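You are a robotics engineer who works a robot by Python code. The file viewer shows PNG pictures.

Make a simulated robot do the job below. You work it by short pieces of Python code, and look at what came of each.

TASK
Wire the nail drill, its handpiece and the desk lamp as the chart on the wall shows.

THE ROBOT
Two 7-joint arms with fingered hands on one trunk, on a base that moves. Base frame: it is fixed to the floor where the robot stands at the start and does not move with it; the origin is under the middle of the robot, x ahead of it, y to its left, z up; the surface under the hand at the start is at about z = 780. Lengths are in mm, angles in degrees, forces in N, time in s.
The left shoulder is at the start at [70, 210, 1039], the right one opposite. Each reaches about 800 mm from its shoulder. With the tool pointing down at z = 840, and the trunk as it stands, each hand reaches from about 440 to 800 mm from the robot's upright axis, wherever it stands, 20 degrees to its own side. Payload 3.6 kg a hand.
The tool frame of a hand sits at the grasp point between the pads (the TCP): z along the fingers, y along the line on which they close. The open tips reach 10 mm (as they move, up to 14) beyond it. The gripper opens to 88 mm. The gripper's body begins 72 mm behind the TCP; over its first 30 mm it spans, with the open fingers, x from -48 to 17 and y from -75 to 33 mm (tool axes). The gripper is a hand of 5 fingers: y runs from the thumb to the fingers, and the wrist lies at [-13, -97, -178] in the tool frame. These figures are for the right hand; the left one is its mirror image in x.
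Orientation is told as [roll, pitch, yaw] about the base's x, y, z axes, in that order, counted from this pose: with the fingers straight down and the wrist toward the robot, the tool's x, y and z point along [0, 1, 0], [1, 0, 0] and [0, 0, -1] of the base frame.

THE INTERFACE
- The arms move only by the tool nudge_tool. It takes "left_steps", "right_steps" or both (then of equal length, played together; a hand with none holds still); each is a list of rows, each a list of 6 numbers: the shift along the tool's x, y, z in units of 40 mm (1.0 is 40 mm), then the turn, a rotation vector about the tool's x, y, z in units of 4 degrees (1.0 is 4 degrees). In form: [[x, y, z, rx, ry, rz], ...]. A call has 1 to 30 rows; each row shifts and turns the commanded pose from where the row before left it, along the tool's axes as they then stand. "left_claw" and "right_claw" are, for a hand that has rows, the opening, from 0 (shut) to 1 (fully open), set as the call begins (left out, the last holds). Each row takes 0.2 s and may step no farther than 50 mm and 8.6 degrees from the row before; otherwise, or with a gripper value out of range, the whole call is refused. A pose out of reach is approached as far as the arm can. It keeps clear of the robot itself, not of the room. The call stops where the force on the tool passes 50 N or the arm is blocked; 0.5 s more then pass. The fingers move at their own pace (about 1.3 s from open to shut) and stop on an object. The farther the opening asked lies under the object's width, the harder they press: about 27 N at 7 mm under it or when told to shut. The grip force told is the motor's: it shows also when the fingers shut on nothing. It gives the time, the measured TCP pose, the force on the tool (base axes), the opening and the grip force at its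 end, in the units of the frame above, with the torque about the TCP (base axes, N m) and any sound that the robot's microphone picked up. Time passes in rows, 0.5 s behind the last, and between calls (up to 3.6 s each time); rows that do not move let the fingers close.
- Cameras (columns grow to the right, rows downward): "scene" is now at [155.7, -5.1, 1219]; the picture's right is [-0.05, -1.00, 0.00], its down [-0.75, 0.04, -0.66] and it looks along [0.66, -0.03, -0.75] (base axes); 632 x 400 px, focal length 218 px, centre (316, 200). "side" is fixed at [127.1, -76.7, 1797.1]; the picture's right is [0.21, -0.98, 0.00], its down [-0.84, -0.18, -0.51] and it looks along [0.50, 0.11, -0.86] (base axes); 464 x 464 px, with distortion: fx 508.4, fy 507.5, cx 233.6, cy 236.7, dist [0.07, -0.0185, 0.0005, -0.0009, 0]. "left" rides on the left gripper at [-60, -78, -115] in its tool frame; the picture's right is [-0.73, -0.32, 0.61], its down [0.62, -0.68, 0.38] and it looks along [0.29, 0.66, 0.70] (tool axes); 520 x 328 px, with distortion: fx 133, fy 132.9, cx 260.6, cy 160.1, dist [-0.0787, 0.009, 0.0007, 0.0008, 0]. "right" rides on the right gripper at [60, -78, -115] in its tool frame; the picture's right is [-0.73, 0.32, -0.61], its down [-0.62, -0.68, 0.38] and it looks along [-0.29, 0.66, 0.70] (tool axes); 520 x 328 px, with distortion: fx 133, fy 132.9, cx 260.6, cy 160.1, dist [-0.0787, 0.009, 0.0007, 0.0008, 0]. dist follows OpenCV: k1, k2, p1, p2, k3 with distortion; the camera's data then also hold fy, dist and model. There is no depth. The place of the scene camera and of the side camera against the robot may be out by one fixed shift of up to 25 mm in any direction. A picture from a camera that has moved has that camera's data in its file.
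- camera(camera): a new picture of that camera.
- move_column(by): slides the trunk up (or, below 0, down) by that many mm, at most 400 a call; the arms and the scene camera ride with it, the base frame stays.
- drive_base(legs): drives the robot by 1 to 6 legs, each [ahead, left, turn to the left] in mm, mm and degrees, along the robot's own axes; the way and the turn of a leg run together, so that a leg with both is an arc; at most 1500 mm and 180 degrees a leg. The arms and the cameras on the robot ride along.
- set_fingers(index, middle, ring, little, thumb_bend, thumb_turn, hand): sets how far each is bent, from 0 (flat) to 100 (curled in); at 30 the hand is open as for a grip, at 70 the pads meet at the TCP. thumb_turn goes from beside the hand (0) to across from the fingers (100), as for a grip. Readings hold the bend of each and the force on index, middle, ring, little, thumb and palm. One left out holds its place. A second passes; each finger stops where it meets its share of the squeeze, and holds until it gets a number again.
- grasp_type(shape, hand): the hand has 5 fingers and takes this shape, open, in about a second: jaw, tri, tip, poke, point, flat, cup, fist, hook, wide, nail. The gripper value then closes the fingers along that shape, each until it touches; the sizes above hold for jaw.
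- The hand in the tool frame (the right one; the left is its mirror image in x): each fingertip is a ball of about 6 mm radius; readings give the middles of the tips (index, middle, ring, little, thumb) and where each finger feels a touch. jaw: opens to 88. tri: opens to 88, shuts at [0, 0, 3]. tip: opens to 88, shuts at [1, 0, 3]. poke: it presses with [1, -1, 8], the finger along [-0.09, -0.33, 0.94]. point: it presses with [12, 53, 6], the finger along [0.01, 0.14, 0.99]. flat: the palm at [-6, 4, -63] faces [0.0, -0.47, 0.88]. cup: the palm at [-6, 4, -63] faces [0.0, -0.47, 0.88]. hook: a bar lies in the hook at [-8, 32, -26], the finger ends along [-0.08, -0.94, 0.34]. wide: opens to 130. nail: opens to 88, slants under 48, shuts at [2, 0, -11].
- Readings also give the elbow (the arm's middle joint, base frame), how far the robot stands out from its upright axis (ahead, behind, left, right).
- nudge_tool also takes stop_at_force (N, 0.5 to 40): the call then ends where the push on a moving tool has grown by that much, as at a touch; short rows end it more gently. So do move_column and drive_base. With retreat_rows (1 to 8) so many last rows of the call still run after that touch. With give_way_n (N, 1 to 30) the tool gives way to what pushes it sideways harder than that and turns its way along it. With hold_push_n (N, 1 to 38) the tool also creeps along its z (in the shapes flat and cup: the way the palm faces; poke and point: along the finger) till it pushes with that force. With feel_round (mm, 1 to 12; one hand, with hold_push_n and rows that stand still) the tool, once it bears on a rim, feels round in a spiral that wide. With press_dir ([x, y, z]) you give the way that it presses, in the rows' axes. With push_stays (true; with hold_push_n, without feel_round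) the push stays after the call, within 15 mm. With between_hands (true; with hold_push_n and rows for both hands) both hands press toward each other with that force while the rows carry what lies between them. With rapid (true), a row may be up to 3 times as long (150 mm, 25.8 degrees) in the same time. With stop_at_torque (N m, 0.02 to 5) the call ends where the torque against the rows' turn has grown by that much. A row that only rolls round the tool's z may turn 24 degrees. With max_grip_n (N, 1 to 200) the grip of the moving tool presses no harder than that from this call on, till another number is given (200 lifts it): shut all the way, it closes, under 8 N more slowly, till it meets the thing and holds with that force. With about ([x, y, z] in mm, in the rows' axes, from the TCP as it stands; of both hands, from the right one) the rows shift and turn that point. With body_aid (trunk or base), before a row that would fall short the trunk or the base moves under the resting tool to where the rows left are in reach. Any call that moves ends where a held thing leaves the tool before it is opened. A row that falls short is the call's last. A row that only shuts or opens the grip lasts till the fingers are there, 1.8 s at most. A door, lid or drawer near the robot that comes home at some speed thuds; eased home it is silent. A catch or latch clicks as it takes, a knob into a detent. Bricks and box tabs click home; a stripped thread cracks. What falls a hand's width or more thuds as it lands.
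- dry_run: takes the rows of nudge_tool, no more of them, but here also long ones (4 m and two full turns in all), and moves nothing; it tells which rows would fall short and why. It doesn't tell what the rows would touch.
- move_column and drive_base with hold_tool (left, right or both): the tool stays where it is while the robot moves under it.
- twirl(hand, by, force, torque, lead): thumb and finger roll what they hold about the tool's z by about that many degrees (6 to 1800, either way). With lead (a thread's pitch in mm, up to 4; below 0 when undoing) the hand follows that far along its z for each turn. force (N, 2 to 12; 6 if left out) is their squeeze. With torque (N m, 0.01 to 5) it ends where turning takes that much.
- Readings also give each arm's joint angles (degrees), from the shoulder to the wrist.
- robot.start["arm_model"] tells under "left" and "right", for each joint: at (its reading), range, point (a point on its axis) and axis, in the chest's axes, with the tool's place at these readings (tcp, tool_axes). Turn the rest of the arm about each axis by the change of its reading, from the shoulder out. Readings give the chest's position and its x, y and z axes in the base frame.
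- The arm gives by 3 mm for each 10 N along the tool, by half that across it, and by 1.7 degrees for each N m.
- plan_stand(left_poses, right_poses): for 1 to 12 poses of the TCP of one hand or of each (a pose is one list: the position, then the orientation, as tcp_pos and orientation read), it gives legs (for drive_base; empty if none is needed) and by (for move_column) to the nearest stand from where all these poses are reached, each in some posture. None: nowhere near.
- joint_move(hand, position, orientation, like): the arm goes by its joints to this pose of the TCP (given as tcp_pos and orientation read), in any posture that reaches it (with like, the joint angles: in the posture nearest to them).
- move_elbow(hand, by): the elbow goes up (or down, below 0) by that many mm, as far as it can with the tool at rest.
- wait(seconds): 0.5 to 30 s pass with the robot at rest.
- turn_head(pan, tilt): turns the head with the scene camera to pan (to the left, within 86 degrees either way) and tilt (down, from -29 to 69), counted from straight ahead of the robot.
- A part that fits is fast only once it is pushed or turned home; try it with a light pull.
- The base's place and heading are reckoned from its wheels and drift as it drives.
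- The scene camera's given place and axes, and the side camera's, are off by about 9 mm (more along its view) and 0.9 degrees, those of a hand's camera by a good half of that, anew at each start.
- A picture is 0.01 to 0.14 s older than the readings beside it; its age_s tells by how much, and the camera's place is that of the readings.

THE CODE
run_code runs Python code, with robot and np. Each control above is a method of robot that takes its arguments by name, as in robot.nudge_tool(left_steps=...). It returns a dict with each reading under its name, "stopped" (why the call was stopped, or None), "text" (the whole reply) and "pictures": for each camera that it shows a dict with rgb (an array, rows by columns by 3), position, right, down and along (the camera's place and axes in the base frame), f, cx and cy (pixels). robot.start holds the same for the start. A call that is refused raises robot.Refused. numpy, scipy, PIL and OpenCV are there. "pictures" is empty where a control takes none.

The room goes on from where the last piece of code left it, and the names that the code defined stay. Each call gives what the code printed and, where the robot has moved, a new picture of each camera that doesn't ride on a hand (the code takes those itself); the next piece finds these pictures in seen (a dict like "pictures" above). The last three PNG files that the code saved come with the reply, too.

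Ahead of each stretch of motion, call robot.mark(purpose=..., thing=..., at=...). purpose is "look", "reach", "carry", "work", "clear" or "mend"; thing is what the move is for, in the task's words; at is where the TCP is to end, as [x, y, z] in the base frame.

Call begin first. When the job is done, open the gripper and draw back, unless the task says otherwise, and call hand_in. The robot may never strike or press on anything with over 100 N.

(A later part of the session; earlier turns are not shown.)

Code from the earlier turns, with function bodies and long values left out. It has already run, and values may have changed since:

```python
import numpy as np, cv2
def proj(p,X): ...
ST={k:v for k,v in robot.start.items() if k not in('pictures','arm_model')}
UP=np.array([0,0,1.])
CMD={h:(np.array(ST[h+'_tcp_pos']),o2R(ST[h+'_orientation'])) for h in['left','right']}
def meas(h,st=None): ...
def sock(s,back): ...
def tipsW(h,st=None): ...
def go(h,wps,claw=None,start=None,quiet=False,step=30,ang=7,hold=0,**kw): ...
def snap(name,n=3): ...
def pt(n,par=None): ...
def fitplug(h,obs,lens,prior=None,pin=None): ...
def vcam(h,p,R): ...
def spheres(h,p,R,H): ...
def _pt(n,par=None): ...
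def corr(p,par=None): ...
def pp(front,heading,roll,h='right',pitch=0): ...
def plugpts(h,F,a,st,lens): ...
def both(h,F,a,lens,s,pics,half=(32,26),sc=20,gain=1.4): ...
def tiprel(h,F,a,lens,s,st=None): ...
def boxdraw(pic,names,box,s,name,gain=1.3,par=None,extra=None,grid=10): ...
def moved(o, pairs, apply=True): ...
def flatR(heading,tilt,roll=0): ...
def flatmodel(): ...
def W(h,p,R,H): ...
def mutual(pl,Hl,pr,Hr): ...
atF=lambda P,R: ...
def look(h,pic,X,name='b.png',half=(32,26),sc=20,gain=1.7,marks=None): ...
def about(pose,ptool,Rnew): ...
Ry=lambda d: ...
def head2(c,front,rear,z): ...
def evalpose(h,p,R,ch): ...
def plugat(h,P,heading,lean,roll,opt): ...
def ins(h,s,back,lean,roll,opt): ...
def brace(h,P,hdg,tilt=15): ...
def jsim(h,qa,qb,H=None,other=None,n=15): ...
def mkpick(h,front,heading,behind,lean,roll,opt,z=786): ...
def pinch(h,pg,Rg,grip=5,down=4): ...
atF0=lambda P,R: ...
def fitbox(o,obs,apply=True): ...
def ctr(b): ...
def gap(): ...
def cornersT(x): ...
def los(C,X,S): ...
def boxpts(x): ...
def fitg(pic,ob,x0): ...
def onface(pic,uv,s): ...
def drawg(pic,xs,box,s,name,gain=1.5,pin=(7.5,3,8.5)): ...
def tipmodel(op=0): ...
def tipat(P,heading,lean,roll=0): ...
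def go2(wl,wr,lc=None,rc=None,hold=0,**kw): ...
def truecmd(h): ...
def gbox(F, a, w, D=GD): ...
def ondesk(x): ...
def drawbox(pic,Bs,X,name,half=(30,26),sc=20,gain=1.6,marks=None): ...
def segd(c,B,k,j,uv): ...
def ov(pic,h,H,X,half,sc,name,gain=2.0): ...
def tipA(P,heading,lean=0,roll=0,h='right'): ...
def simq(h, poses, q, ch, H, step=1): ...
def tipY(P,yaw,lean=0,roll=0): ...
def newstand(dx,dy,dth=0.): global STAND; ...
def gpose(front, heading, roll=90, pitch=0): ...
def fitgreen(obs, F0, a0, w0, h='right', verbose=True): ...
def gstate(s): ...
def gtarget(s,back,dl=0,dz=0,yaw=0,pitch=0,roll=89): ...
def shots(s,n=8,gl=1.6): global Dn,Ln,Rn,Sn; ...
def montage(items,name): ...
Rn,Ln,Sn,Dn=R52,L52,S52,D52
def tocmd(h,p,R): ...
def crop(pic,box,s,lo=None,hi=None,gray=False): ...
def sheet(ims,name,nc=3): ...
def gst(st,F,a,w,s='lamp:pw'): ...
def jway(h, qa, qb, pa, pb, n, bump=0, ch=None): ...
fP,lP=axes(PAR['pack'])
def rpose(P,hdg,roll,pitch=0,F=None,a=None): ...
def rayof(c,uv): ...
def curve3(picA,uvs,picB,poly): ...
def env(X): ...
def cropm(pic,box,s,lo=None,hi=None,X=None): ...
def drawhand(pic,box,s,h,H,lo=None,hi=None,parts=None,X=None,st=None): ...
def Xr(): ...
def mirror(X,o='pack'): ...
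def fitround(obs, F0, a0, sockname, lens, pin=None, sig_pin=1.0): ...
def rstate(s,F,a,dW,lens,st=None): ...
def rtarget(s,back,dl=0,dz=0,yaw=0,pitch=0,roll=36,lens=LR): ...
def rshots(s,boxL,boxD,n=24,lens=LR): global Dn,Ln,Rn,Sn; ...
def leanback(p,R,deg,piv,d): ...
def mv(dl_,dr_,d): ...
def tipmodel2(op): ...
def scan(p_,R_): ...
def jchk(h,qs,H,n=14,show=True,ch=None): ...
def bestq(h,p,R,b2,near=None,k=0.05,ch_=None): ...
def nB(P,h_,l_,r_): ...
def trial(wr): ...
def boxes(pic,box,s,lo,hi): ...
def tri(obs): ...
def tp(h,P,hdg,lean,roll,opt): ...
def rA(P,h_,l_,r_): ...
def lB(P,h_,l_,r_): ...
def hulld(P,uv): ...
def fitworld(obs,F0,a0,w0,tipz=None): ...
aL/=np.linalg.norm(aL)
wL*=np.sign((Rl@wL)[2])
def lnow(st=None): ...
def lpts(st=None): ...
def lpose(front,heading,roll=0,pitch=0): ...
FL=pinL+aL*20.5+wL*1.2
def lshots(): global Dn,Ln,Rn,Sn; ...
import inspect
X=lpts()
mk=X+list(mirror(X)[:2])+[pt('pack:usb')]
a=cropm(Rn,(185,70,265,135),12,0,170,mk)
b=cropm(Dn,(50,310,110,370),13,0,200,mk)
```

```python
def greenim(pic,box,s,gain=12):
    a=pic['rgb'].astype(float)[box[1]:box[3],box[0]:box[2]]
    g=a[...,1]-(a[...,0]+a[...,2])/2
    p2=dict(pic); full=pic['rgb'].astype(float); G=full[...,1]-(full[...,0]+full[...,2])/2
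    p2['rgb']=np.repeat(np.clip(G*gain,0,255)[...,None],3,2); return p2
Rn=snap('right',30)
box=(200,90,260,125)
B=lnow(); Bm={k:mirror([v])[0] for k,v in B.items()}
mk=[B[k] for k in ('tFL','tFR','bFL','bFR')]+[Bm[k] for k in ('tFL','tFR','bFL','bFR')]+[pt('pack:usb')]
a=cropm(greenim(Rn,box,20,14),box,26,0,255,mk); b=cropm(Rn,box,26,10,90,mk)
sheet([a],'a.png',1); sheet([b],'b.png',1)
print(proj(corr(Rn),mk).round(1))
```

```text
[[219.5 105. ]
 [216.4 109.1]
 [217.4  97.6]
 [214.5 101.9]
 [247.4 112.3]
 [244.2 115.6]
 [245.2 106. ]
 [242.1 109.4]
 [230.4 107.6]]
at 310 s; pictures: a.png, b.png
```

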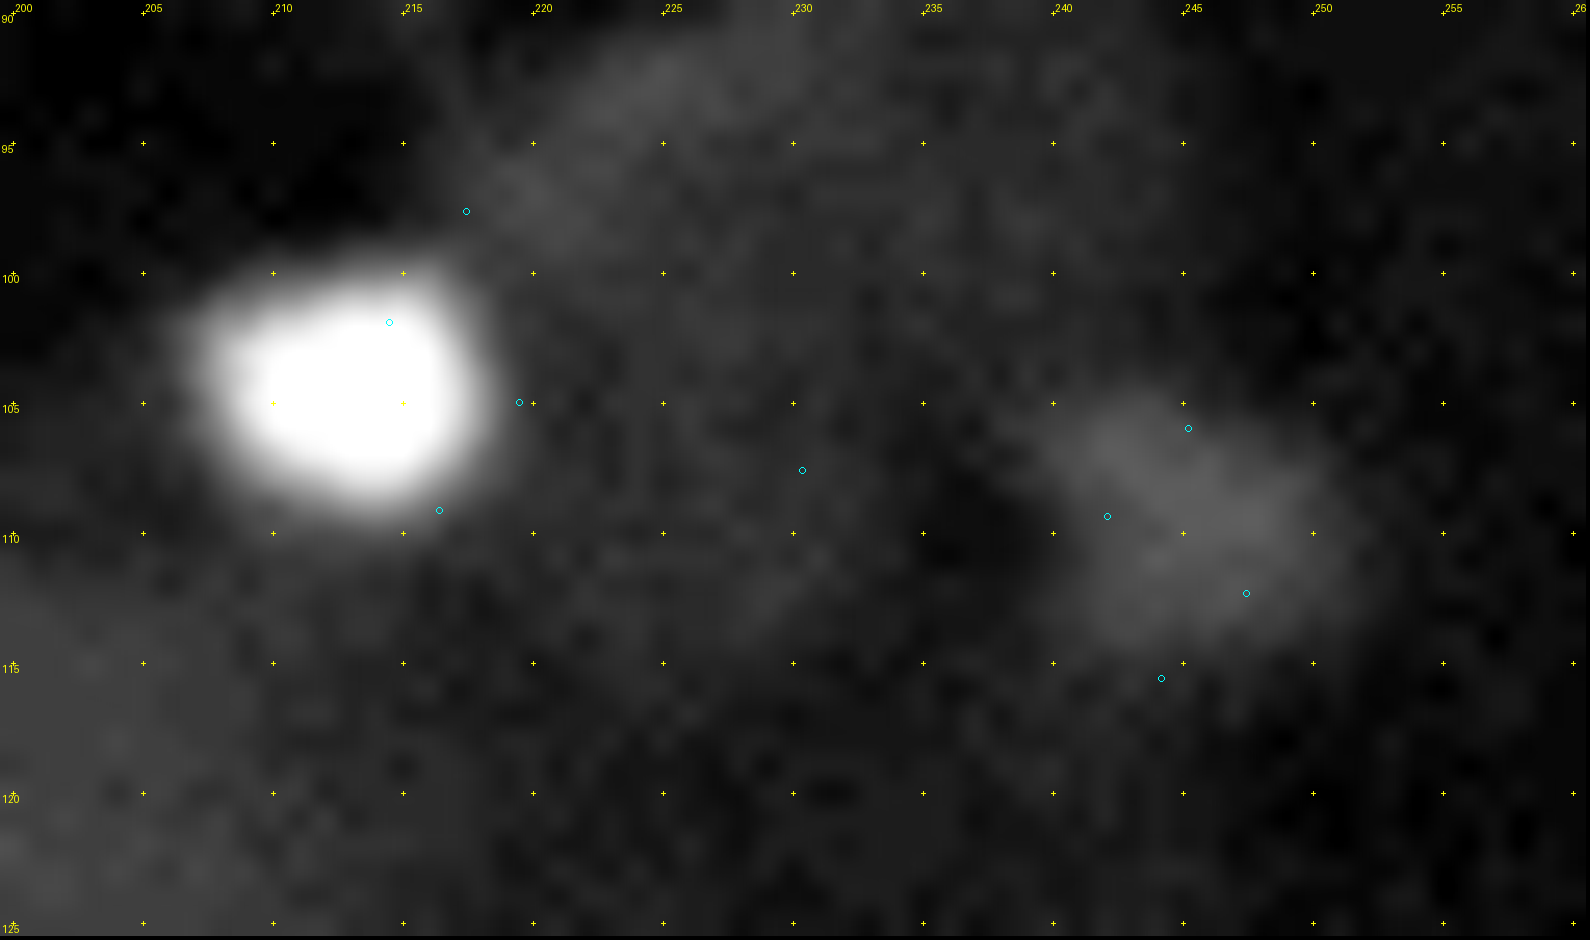

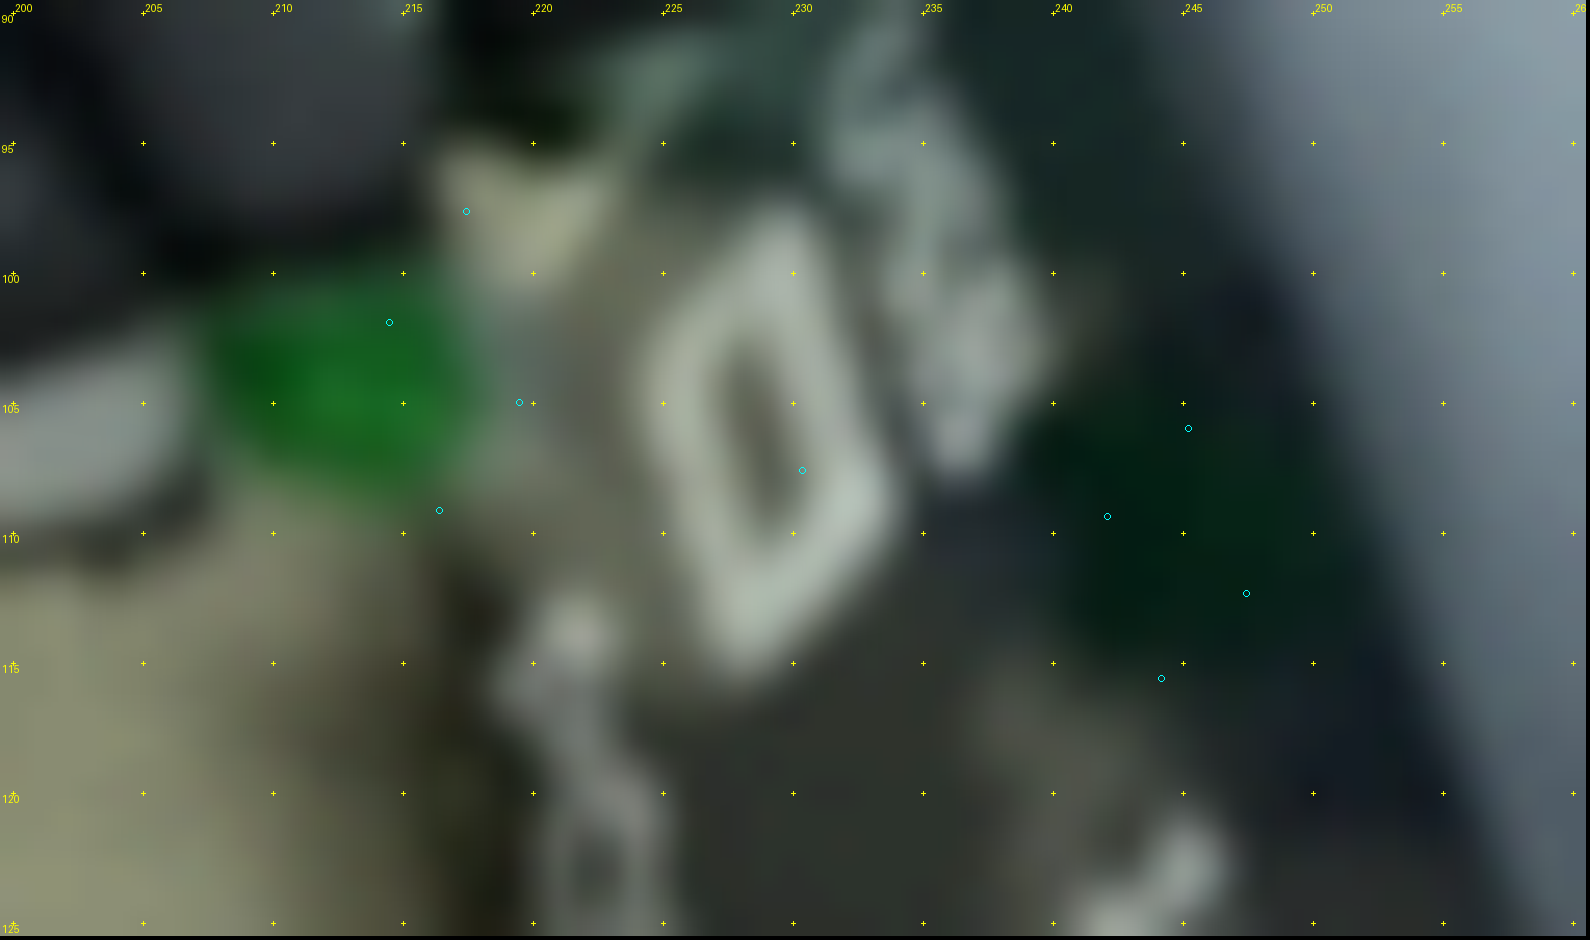

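```python
p,R=CMD['left']; tg=p+7*fP+0.6*lP-0.5*UP
robot.mark(purpose='carry',thing='green cable plug to the power pack USB socket',at=[float(v) for v in tg])
r=go('left',[(tg,R)],hold=3,step=4,stop_at_force=3)
Rn,Dn,Sn=snap('right',24),snap('side',20),snap('scene',16)
box=(205,92,255,122)
B=lnow(); Bm={k:mirror([v])[0] for k,v in B.items()}
mk=[B[k] for k in ('tFL','tFR','bFL','bFR')]+[Bm[k] for k in ('tFL','tFR','bFL','bFR')]+[pt('pack:usb')]
a=cropm(greenim(Rn,box,20,10),box,19,0,255,mk); b=cropm(Rn,box,19,10,110,mk)
sheet([a,b],'a.png',2)
X=lpts(); mk2=X[:2]+list(mirror(X)[:2])+[pt('pack:usb')]
sheet([cropm(Dn,(65,322,95,352),30,10,130,mk2),cropm(Sn,(292,242,318,268),34,10,130,mk2)],'b.png',2)
print(proj(corr(Rn),mk).round(1))
```

```text
t 312.5 stopped: None
  left [380.5, 276.9, 822.1] [33.1, 0.0, -79.4] F [-0.1, 0.3, -1.2] T [-0.01, 0.0, -0.03] open 11.0 grip 15.4 q [78.0, 27.0, -129.0, 111.0, -6.0, -34.0, 46.0]
  > left joints allow a turn about the tool's z of: [30.0, -140.0]
[[222.9 107.7]
 [219.8 111.6]
 [220.9 100.5]
 [217.9 104.6]
 [242.  112.5]
 [238.8 115.9]
 [239.8 106. ]
 [236.7 109.5]
 [229.2 107.9]]
at 313 s; pictures: scene, side, a.png, b.png
```

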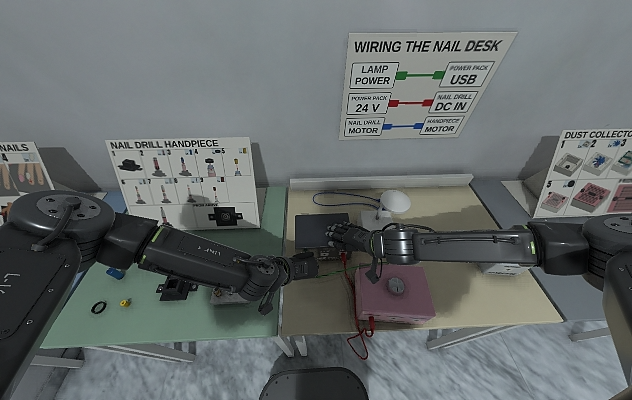

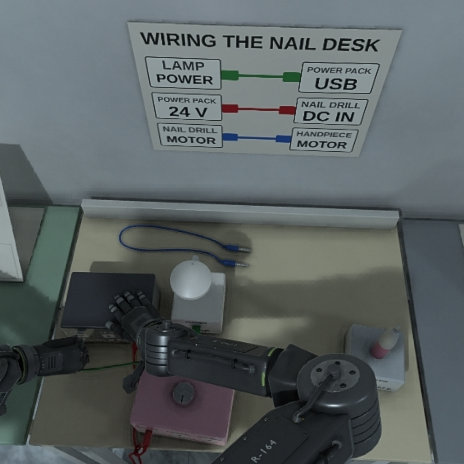

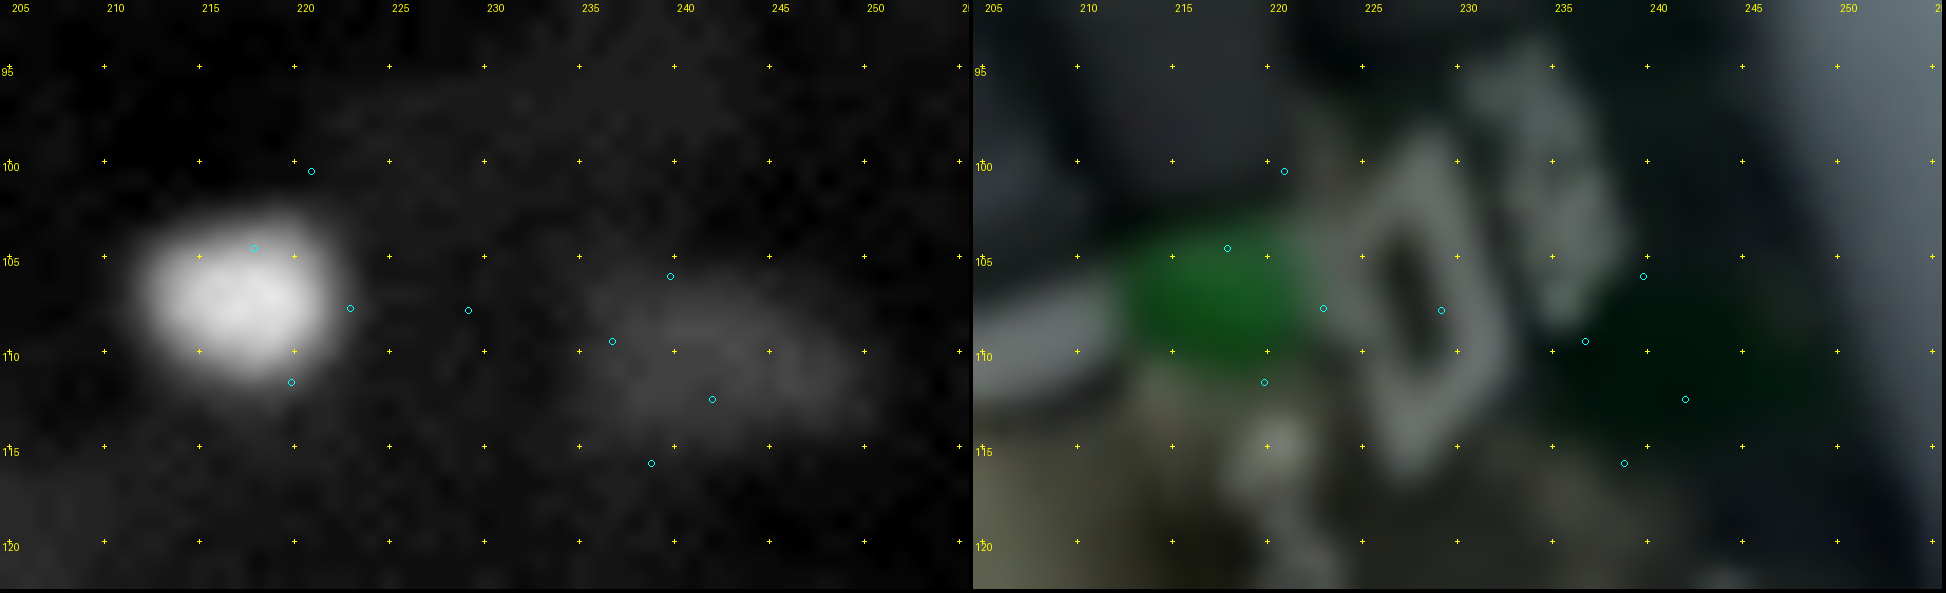

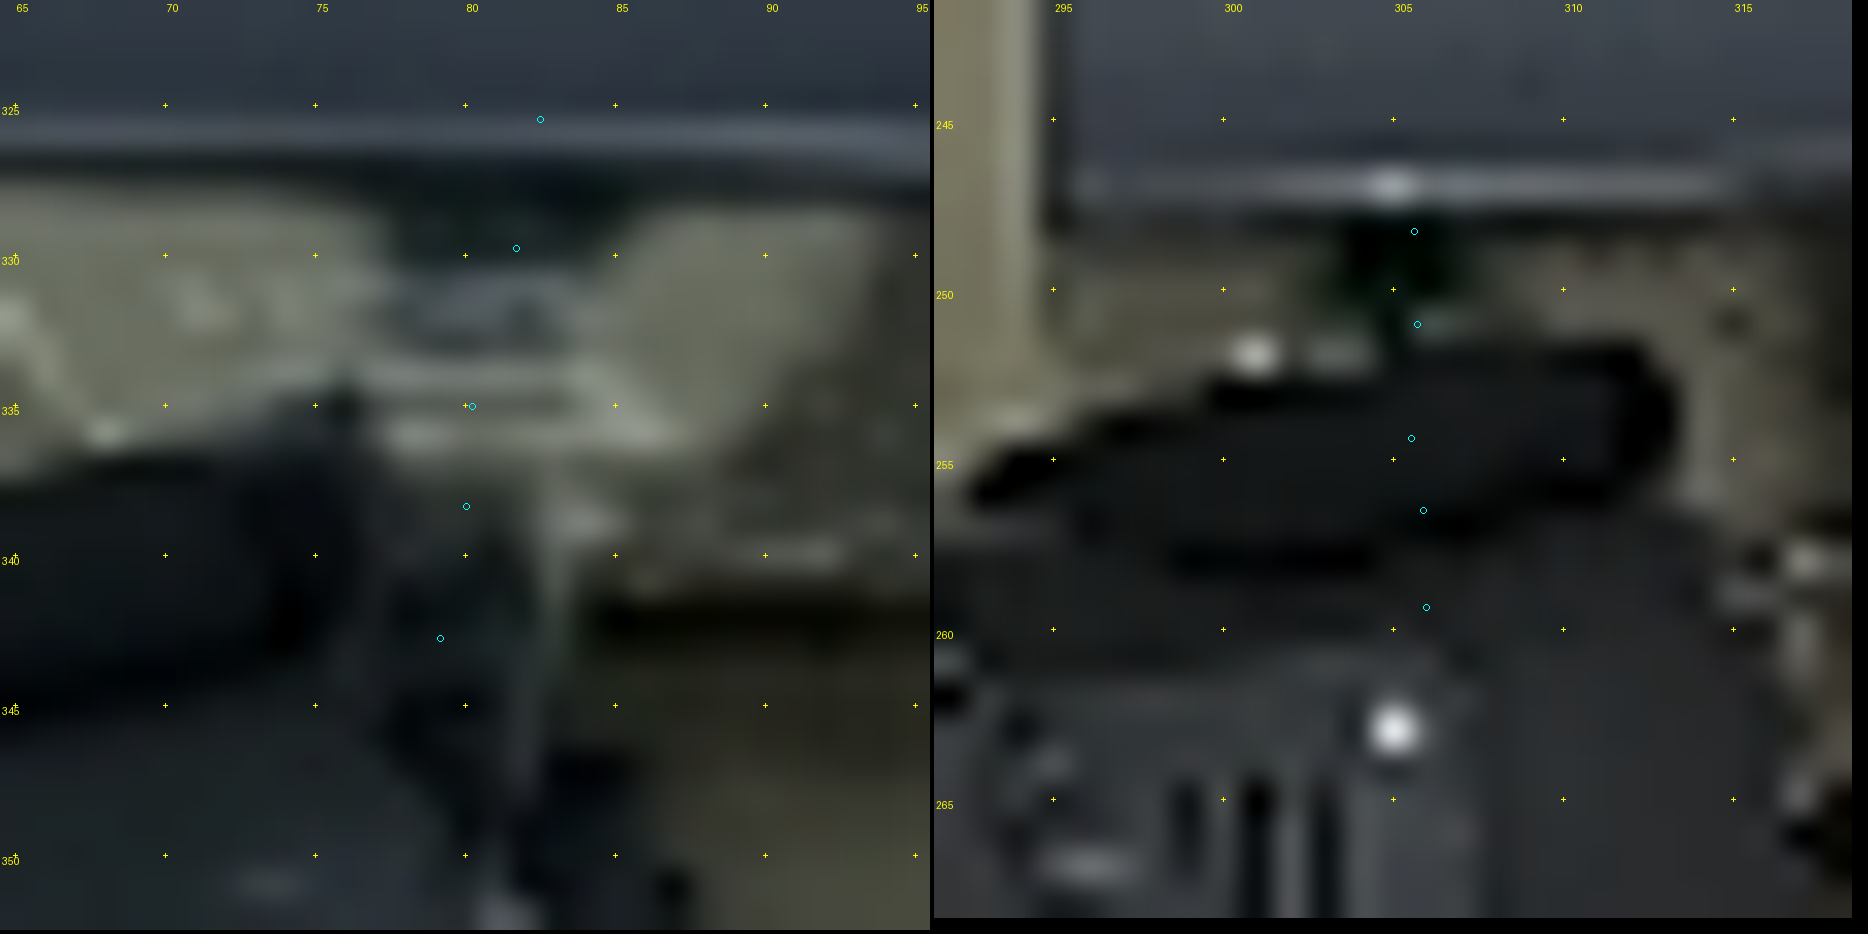

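```python
p,R=CMD['left']; tg=p+15*fP
robot.mark(purpose='work',thing='green cable plug into the power pack USB socket',at=[float(v) for v in tg])
r=go('left',[(tg,R)],hold=2,step=2.5,stop_at_force=3.5)
def lrel():
    d=lpts()[0]-pt('pack:usb'); return np.array([d@fP,d@lP,d[2]]).round(1)
print(lrel())
Rn,Dn,Sn=snap('right',24),snap('side',20),snap('scene',16)
box=(205,92,255,122)
B=lnow(); Bm={k:mirror([v])[0] for k,v in B.items()}
mk=[B[k] for k in ('tFL','tFR','bFL','bFR')]+[pt('pack:usb')]
X=lpts(); mk2=X[:2]+list(mirror(X)[:2])+[pt('pack:usb')]
sheet([cropm(Rn,box,19,10,110,mk),cropm(Dn,(65,322,95,352),30,10,130,mk2)],'a.png',2)
```

```text
t 313.9 stopped: stopped in row 5 (left hand): the force on the tool changed by as much as was asked; the commanded pose now lies on the row's line, as far along as the tool got
  left [384.8, 278.3, 824.1] [33.1, 0.0, -79.4] F [-2.0, -1.3, -0.1] T [-0.01, 0.02, 0.03] open 11.1 grip 16.0 q [78.0, 27.0, -128.0, 110.0, -6.0, -34.0, 45.0]
  > left joints allow a turn about the tool's z of: [30.0, -140.0]
  > stopped in row 5 (left hand): the force on the tool changed by as much as was asked; the commanded pose now lies on the row's line, as far along as the tool got
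[-2.2 -0.2  1.7]
at 314 s; pictures: scene, side, a.png
```

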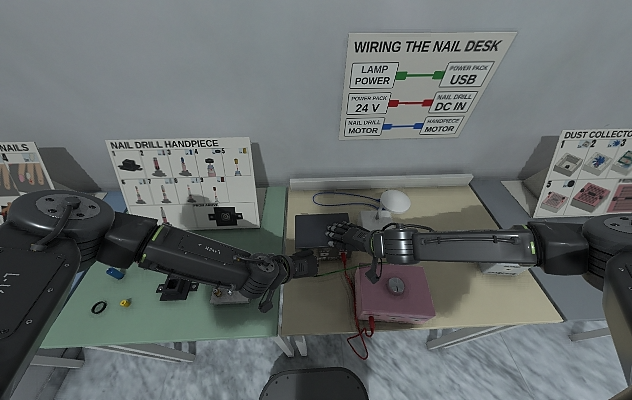

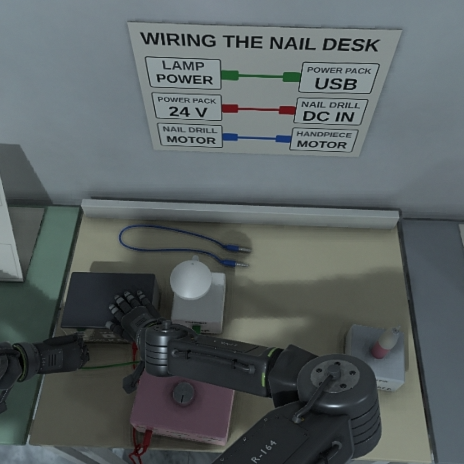

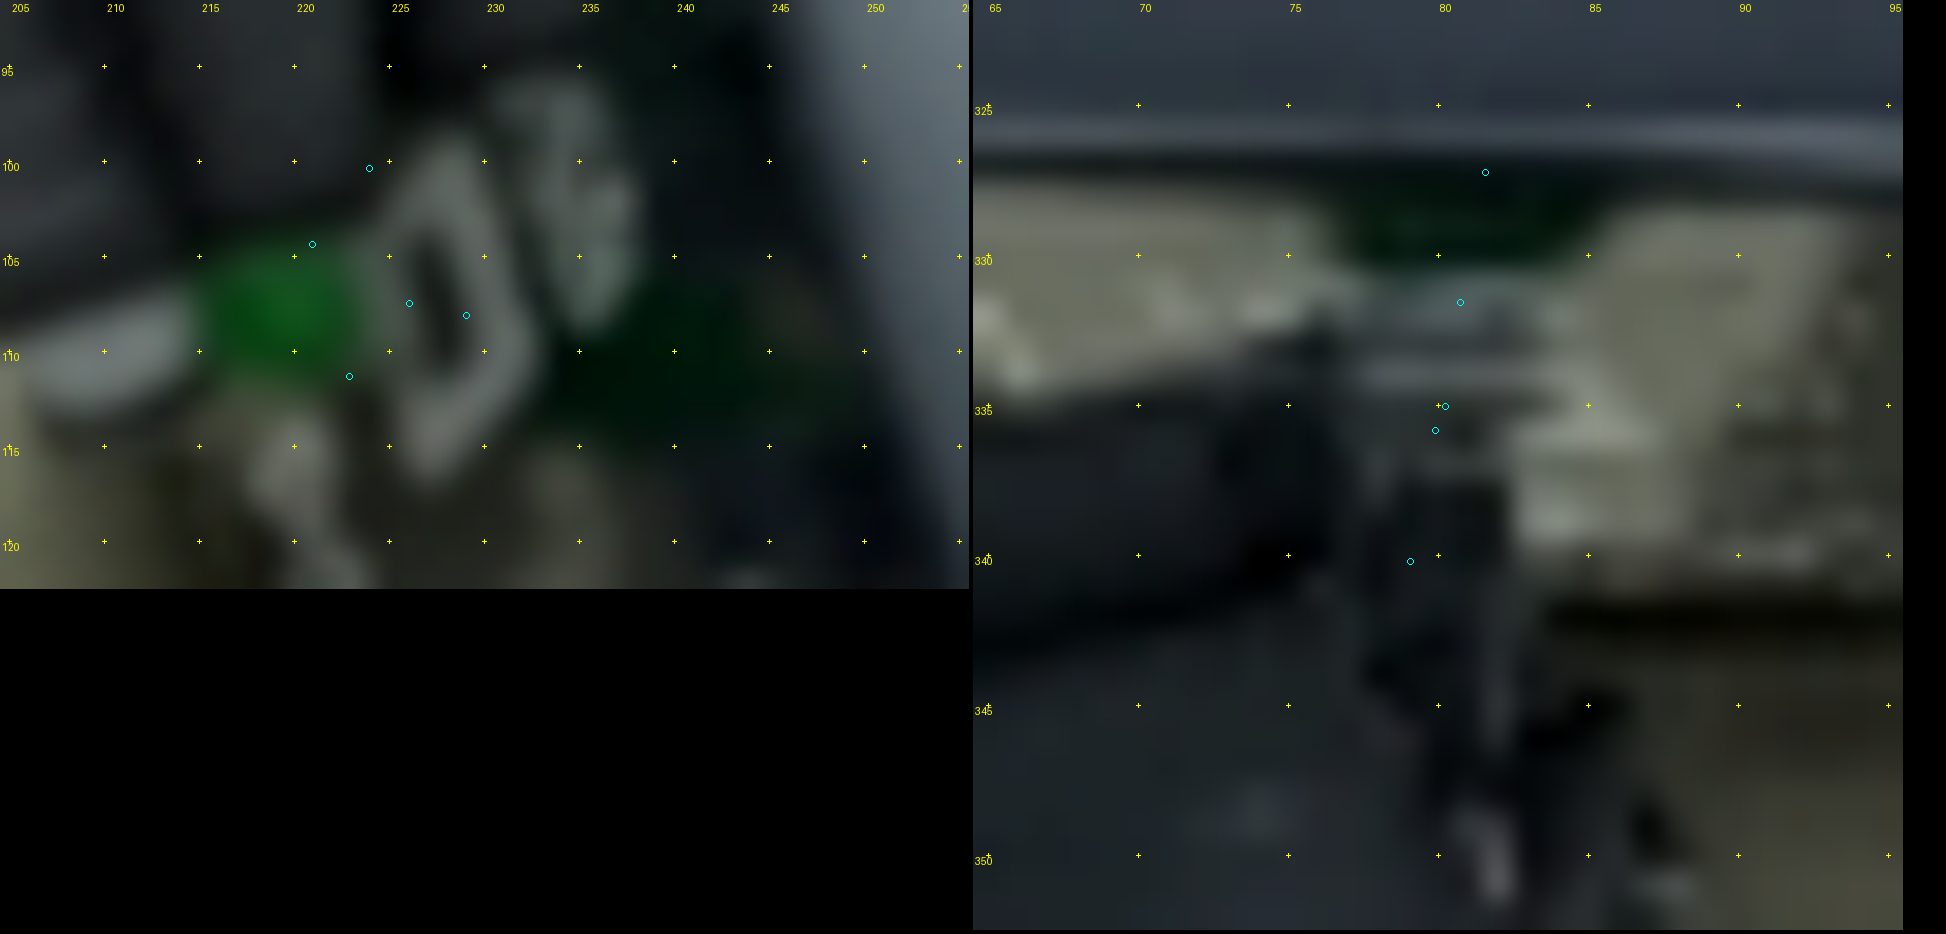

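```python
print(r['text'][:2500])
T=tipsW('left'); S=pt('pack:usb')
print([[round(float((t-S)@fP),1),round(float((t-S)@lP),1),round(float(t[2]-S[2]),1)] for t in T])
```

```text
time: 313.9
left_tcp_pos: [384.8, 278.3, 824.1]
left_orientation: [33.1, 0.0, -79.4]
left_contact_force: [-2.0, -1.3, -0.1]
left_ft_torque: [-0.01, 0.02, 0.03]
left_opening: 11.1
left_gripper_force: 16.0
left_shape: tip
left_bend: [65.0, 100.0, 100.0, 100.0, 65.0, 100.0]
left_finger forces: [16.0, 0.1, 0.0, 0.0, 15.9, 0.1]
left_fingertips: [[-1.2, 10.7, 2.7], [6.8, -2.3, -49.1], [21.0, -3.5, -54.5], [30.5, -5.1, -59.0], [-2.6, -11.3, 3.1]]
left_touch: [[-0.7, 7.4, 3.0], -, -, -, [-2.3, -9.4, 3.3]]
left_joint angles: [77.7, 27.3, -128.4, 110.2, -5.7, -33.5, 45.4]
left_elbow: [243.0, 585.6, 1159.6]
right_tcp_pos: [428.8, 157.1, 846.7]
right_orientation: [-3.7, -3.3, 53.1]
right_contact_force: [-0.4, -1.9, 18.6]
right_still pressing with: 17
right_ft_torque: [1.27, -1.0, -0.03]
right_opening: 0.0
right_gripper_force: 0.1
right_shape: flat
right_bend: [0.0, 0.0, 0.0, 0.0, 70.0, 0.0]
right_finger forces: [3.9, 14.5, 0.0, 0.0, 0.1, 0.0]
right_fingertips: [[10.1, 79.8, -19.4], [-9.0, 89.6, -17.6], [-27.2, 81.7, -19.7], [-45.6, 64.5, -30.2], [33.8, 47.8, -40.4]]
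right_touch: [[9.8, 80.7, -15.2], [-8.9, 89.3, -13.8], -, -, -]
right_joint angles: [70.3, 51.5, -110.1, 114.5, 23.5, -35.3, 54.0]
right_elbow: [304.4, -176.8, 1156.2]
left joints allow a turn about the tool's z of: [30.0, -140.0]
trunk travel left (down, up): [-773.0, 167.0]
robot x, y, heading: [-34.0, 195.2, 10.5]
stands out: [536.0, 267.0, 403.0, 505.0]
chest position: [-35.4, 198.7, 1237.5]
chest axes: [[0.9834, 0.1812, 0.0001], [-0.1812, 0.9834, 0.0006], [0.0, -0.0006, 1.0]]
head pan, tilt: [-2.8, 48.7]
stopped in row 5 (left hand): the force on the tool changed by as much as was asked; the commanded pose now lies on the row's line, as far along as the tool got
[[-32.1, -11.0, 0.8], [-53.7, 2.0, 48.6], [-44.7, 3.2, 60.9], [-39.2, 4.8, 69.8], [-33.0, 11.0, -0.3]]
at 314 s; pictures: none, as the robot has not moved
```

```python
p,R=CMD['left']; p1=p-1.0*fP-1.2*lP+0.9*UP; tg=p1+11*fP
robot.mark(purpose='work',thing='green cable plug into the power pack USB socket',at=[float(v) for v in tg])
r=go('left',[(p1,R),(tg,R)],hold=2,step=2.0,stop_at_force=3.5)
print(lrel())
def ushots():
    global Rn,Dn
    Rn,Dn=snap('right',24),snap('side',20)
    box=(208,94,248,120)
    B=lnow()
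    mk=[B[k] for k in ('tFL','tFR')]+[pt('pack:usb')]
    X=lpts(); mk2=[pt('pack:usb')]
    sheet([cropm(Rn,box,25,10,110,mk),cropm(Dn,(68,324,92,346),36,10,130,mk2)],'a.png',2)
ushots()
```

```text
t 315.4 stopped: stopped in row 5 (left hand): the force on the tool changed by as much as was asked; the commanded pose now lies on the row's line, as far along as the tool got
  left [385.5, 277.9, 824.4] [33.1, -0.1, -79.5] F [-3.1, -0.7, 0.1] T [0.03, 0.06, 0.01] open 11.1 grip 15.8 q [78.0, 27.0, -128.0, 110.0, -5.0, -34.0, 45.0]
  > left joints allow a turn about the tool's z of: [30.0, -130.0]
  > stopped in row 5 (left hand): the force on the tool changed by as much as was asked; the commanded pose now lies on the row's line, as far along as the tool got
[-1.6 -0.8  2. ]
at 315 s; pictures: scene, side
```

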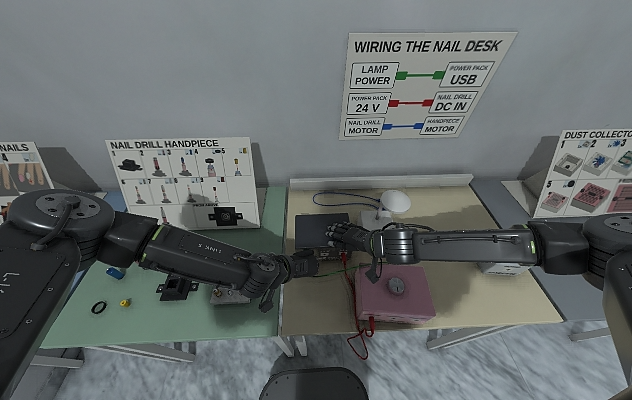

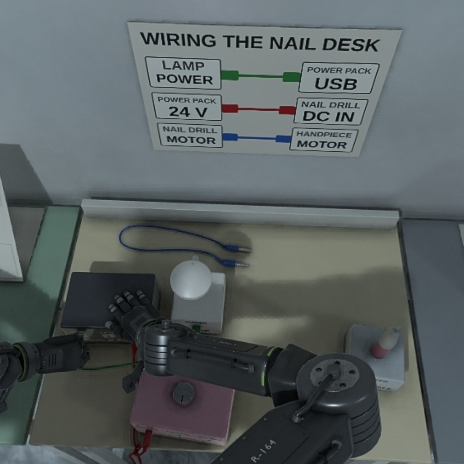

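```python
def ushots(new=True):
    global Rn,Dn,Ln
    if new: Rn,Dn=snap('right',30),snap('side',24)
    box=(212,96,242,120)
    mk=[pt('pack:usb')]
    sheet([cropm(Rn,box,32,10,100,mk),cropm(Dn,(68,324,92,346),36,10,130,mk)],'a.png',2)
ushots()
Ln=snap('left',20)
drawbox(Ln,[lnow()],lpts()[1],'b.png',half=(22,24),sc=20,gain=2.6,marks=lpts()+[pt('pack:usb')])
```

```text
at 315 s; pictures: a.png, b.png
```

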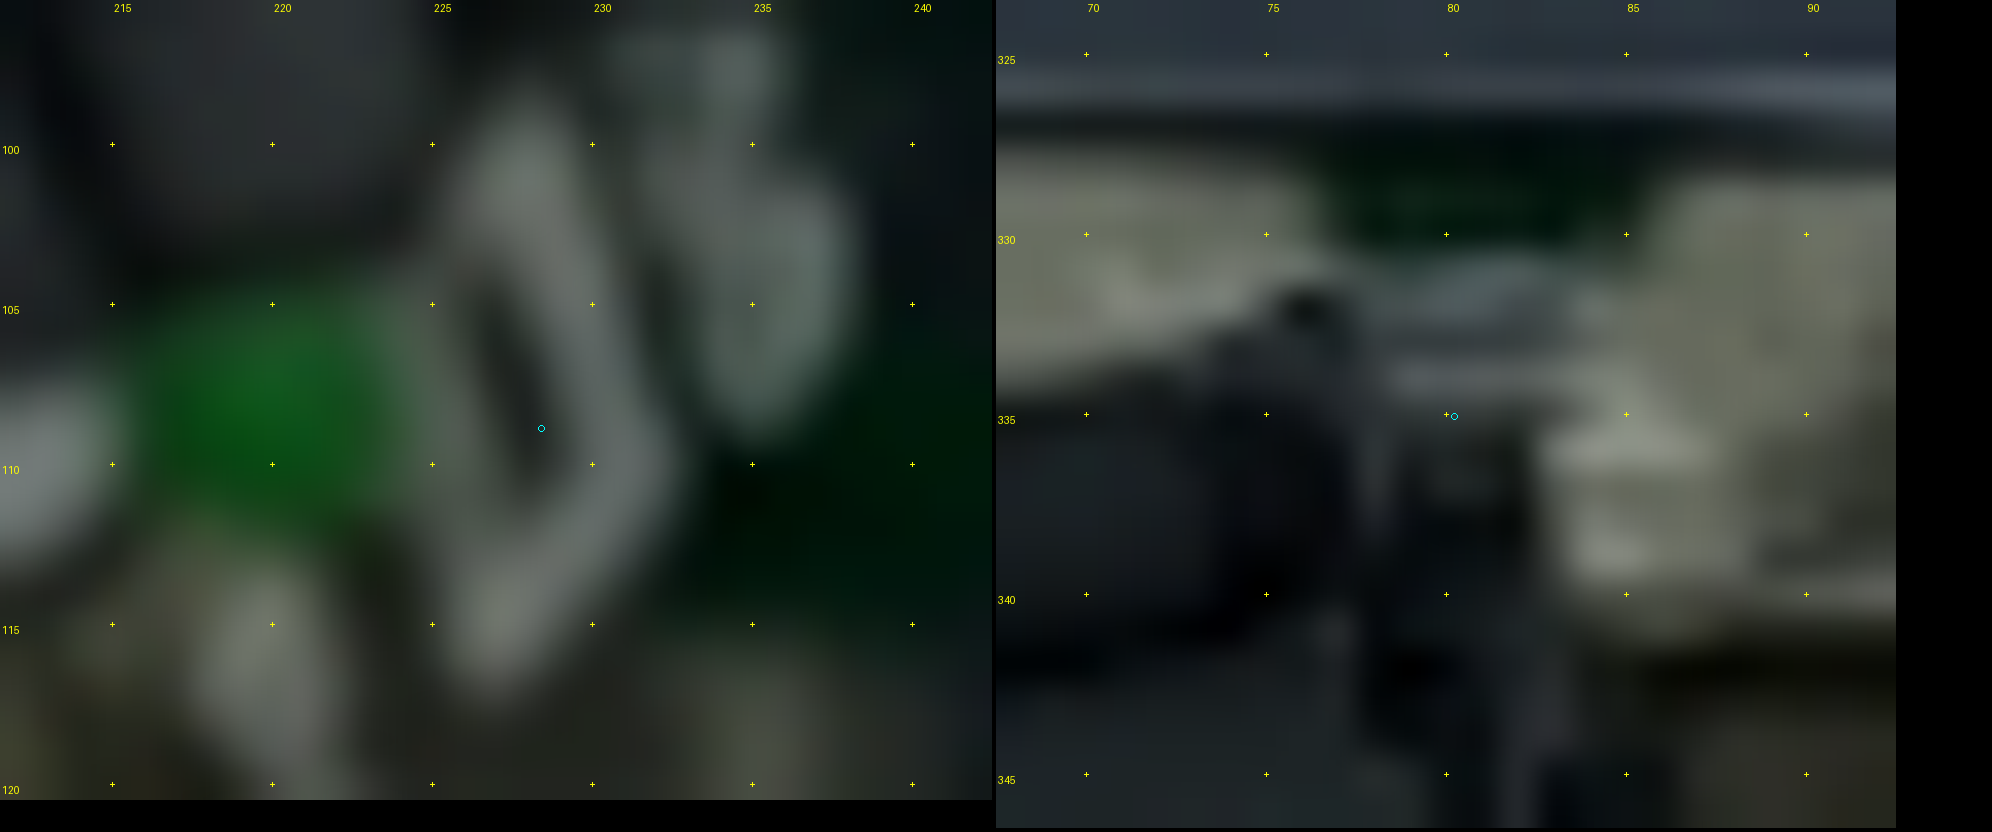

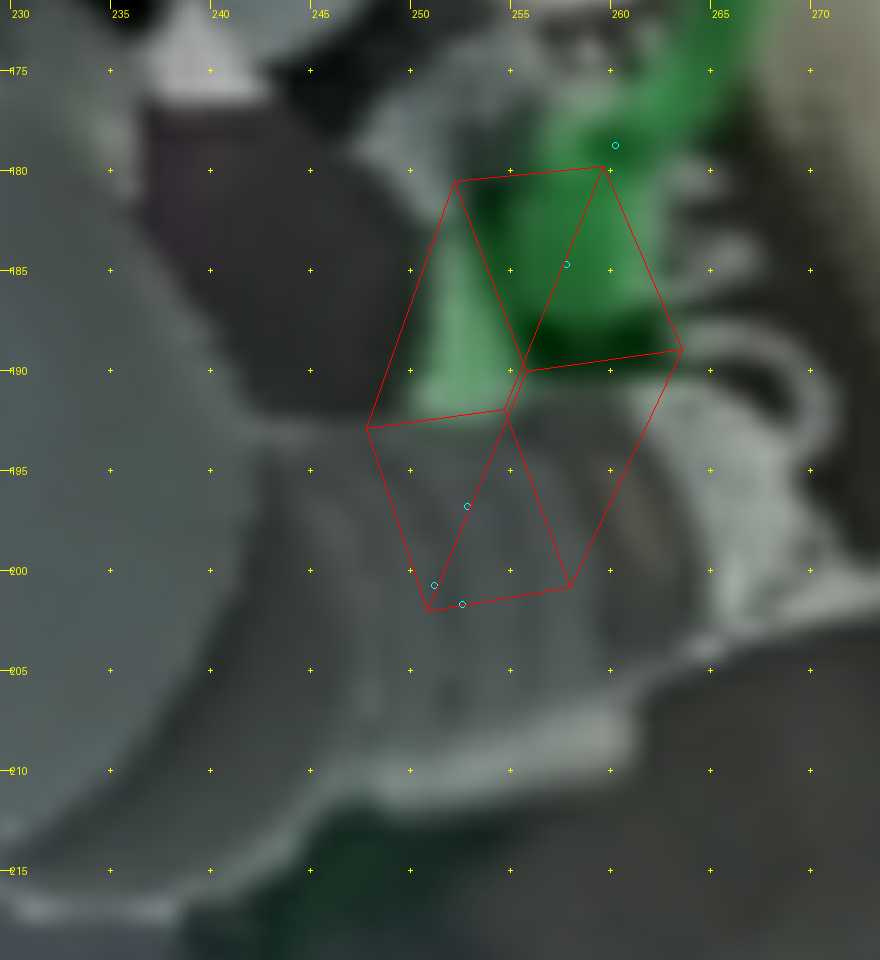

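```python
p,R=CMD['left']; tg=p+10*fP
robot.mark(purpose='work',thing='green cable plug into the power pack USB socket',at=[float(v) for v in tg])
r=go('left',[(tg,R)],hold=2,step=1.25,stop_at_force=4.5)
print(lrel(), ST.get('left_touch'))
ushots()
```

```text
t 317.0 stopped: stopped in row 5 (left hand): the force on the tool changed by as much as was asked; the commanded pose now lies on the row's line, as far along as the tool got
  left [385.7, 278.2, 824.5] [33.1, -0.1, -79.5] F [-3.3, -0.2, 0.2] T [0.01, 0.02, -0.01] open 11.6 grip 16.0 q [78.0, 27.0, -128.0, 110.0, -5.0, -33.0, 45.0]
  > left joints allow a turn about the tool's z of: [30.0, -130.0]
  > stopped in row 5 (left hand): the force on the tool changed by as much as was asked; the commanded pose now lies on the row's line, as far along as the tool got
[-1.3 -0.6  2.1] [[-2.3, 7.5, 2.7], None, None, None, [-1.7, -8.5, 3.8]]
at 317 s; pictures: scene, side, a.png
```

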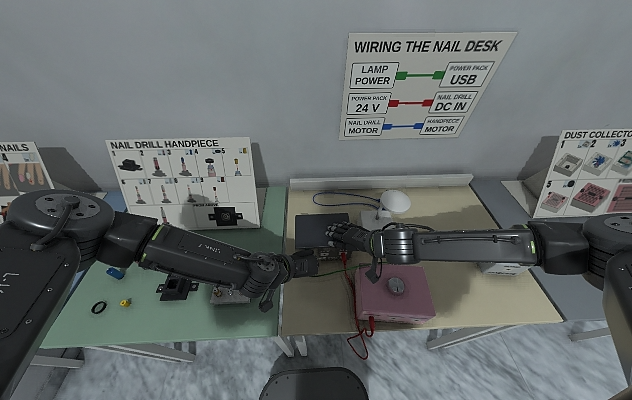

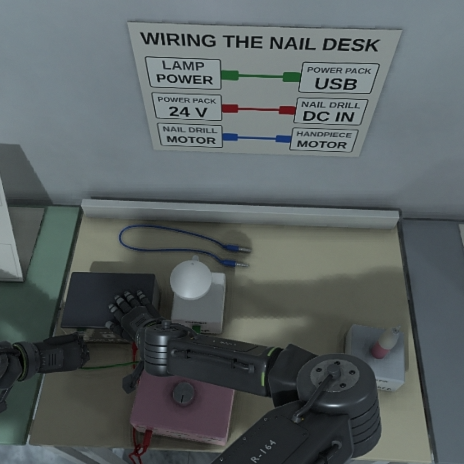

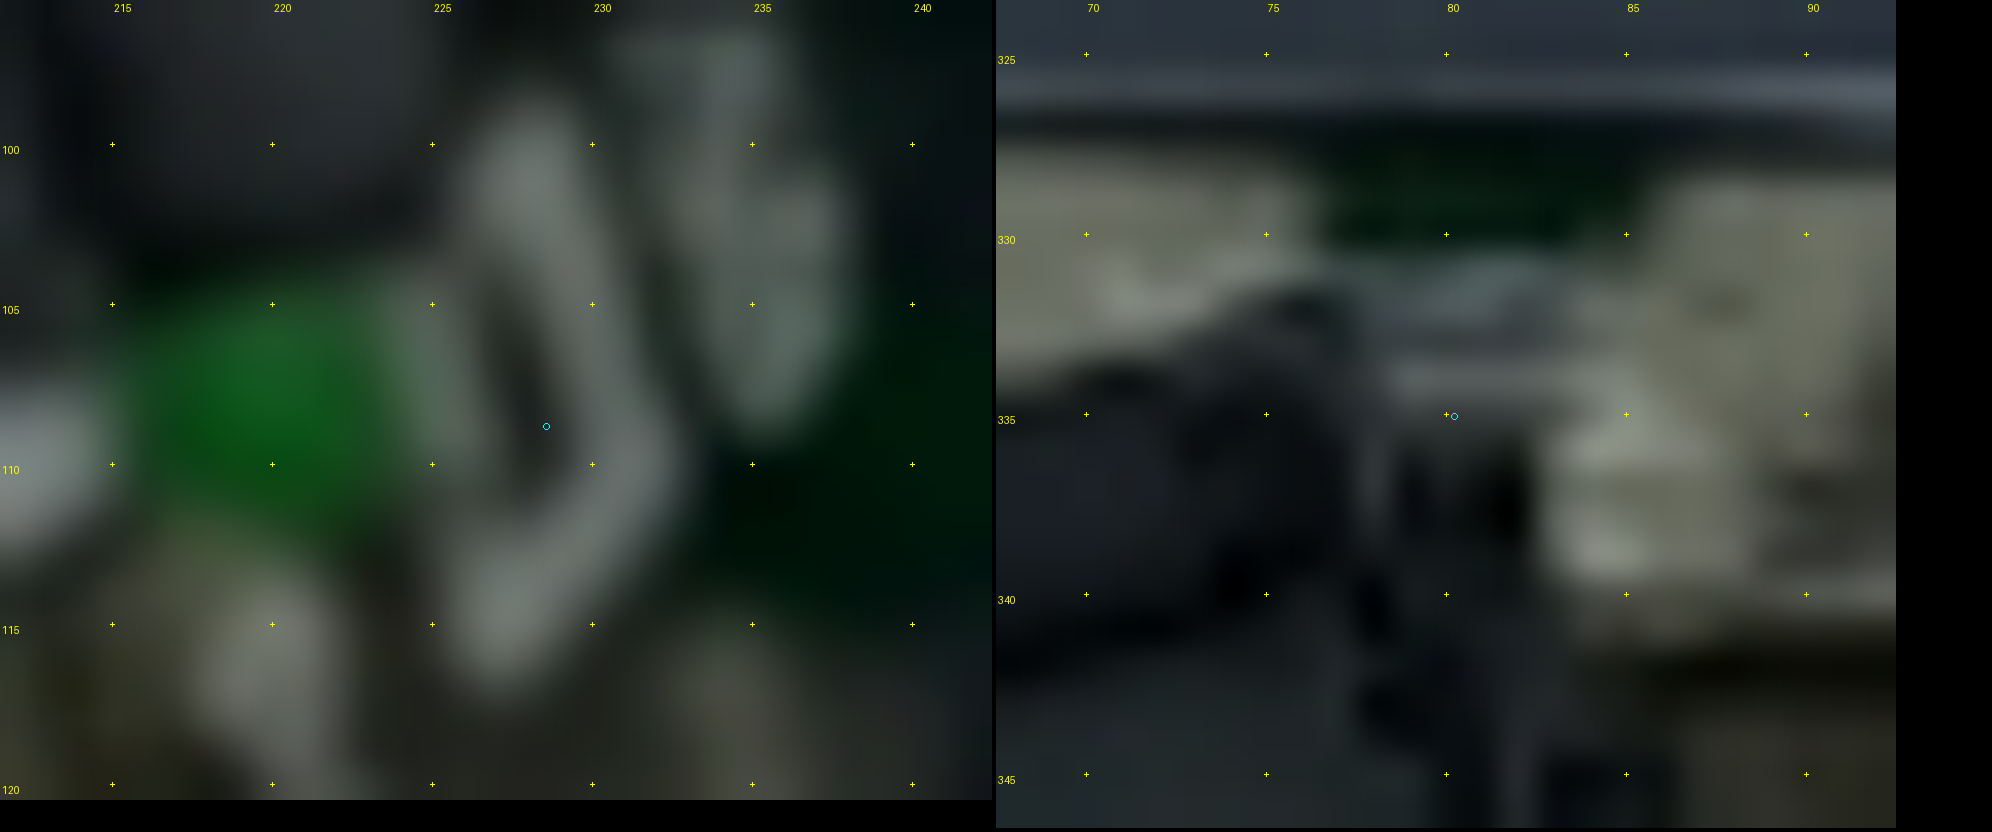

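```python
p,R=CMD['left']; p1=p-2.5*fP; tg=p1-1.6*lP+3.0*UP
robot.mark(purpose='work',thing='green cable plug into the power pack USB socket',at=[float(v) for v in tg])
r=go('left',[(p1,R),(tg,R)],hold=3,step=4)
print(lrel())
ushots()
```

```text
t 318.2 stopped: None
  left [383.2, 276.2, 827.2] [33.1, 0.0, -79.4] F [0.0, -0.1, -0.1] T [-0.03, 0.02, 0.0] open 11.0 grip 15.3 q [78.0, 27.0, -128.0, 111.0, -5.0, -34.0, 45.0]
  > left joints allow a turn about the tool's z of: [30.0, -130.0]
[-4.1 -2.   4.8]
at 318 s; pictures: scene, side, a.png
```

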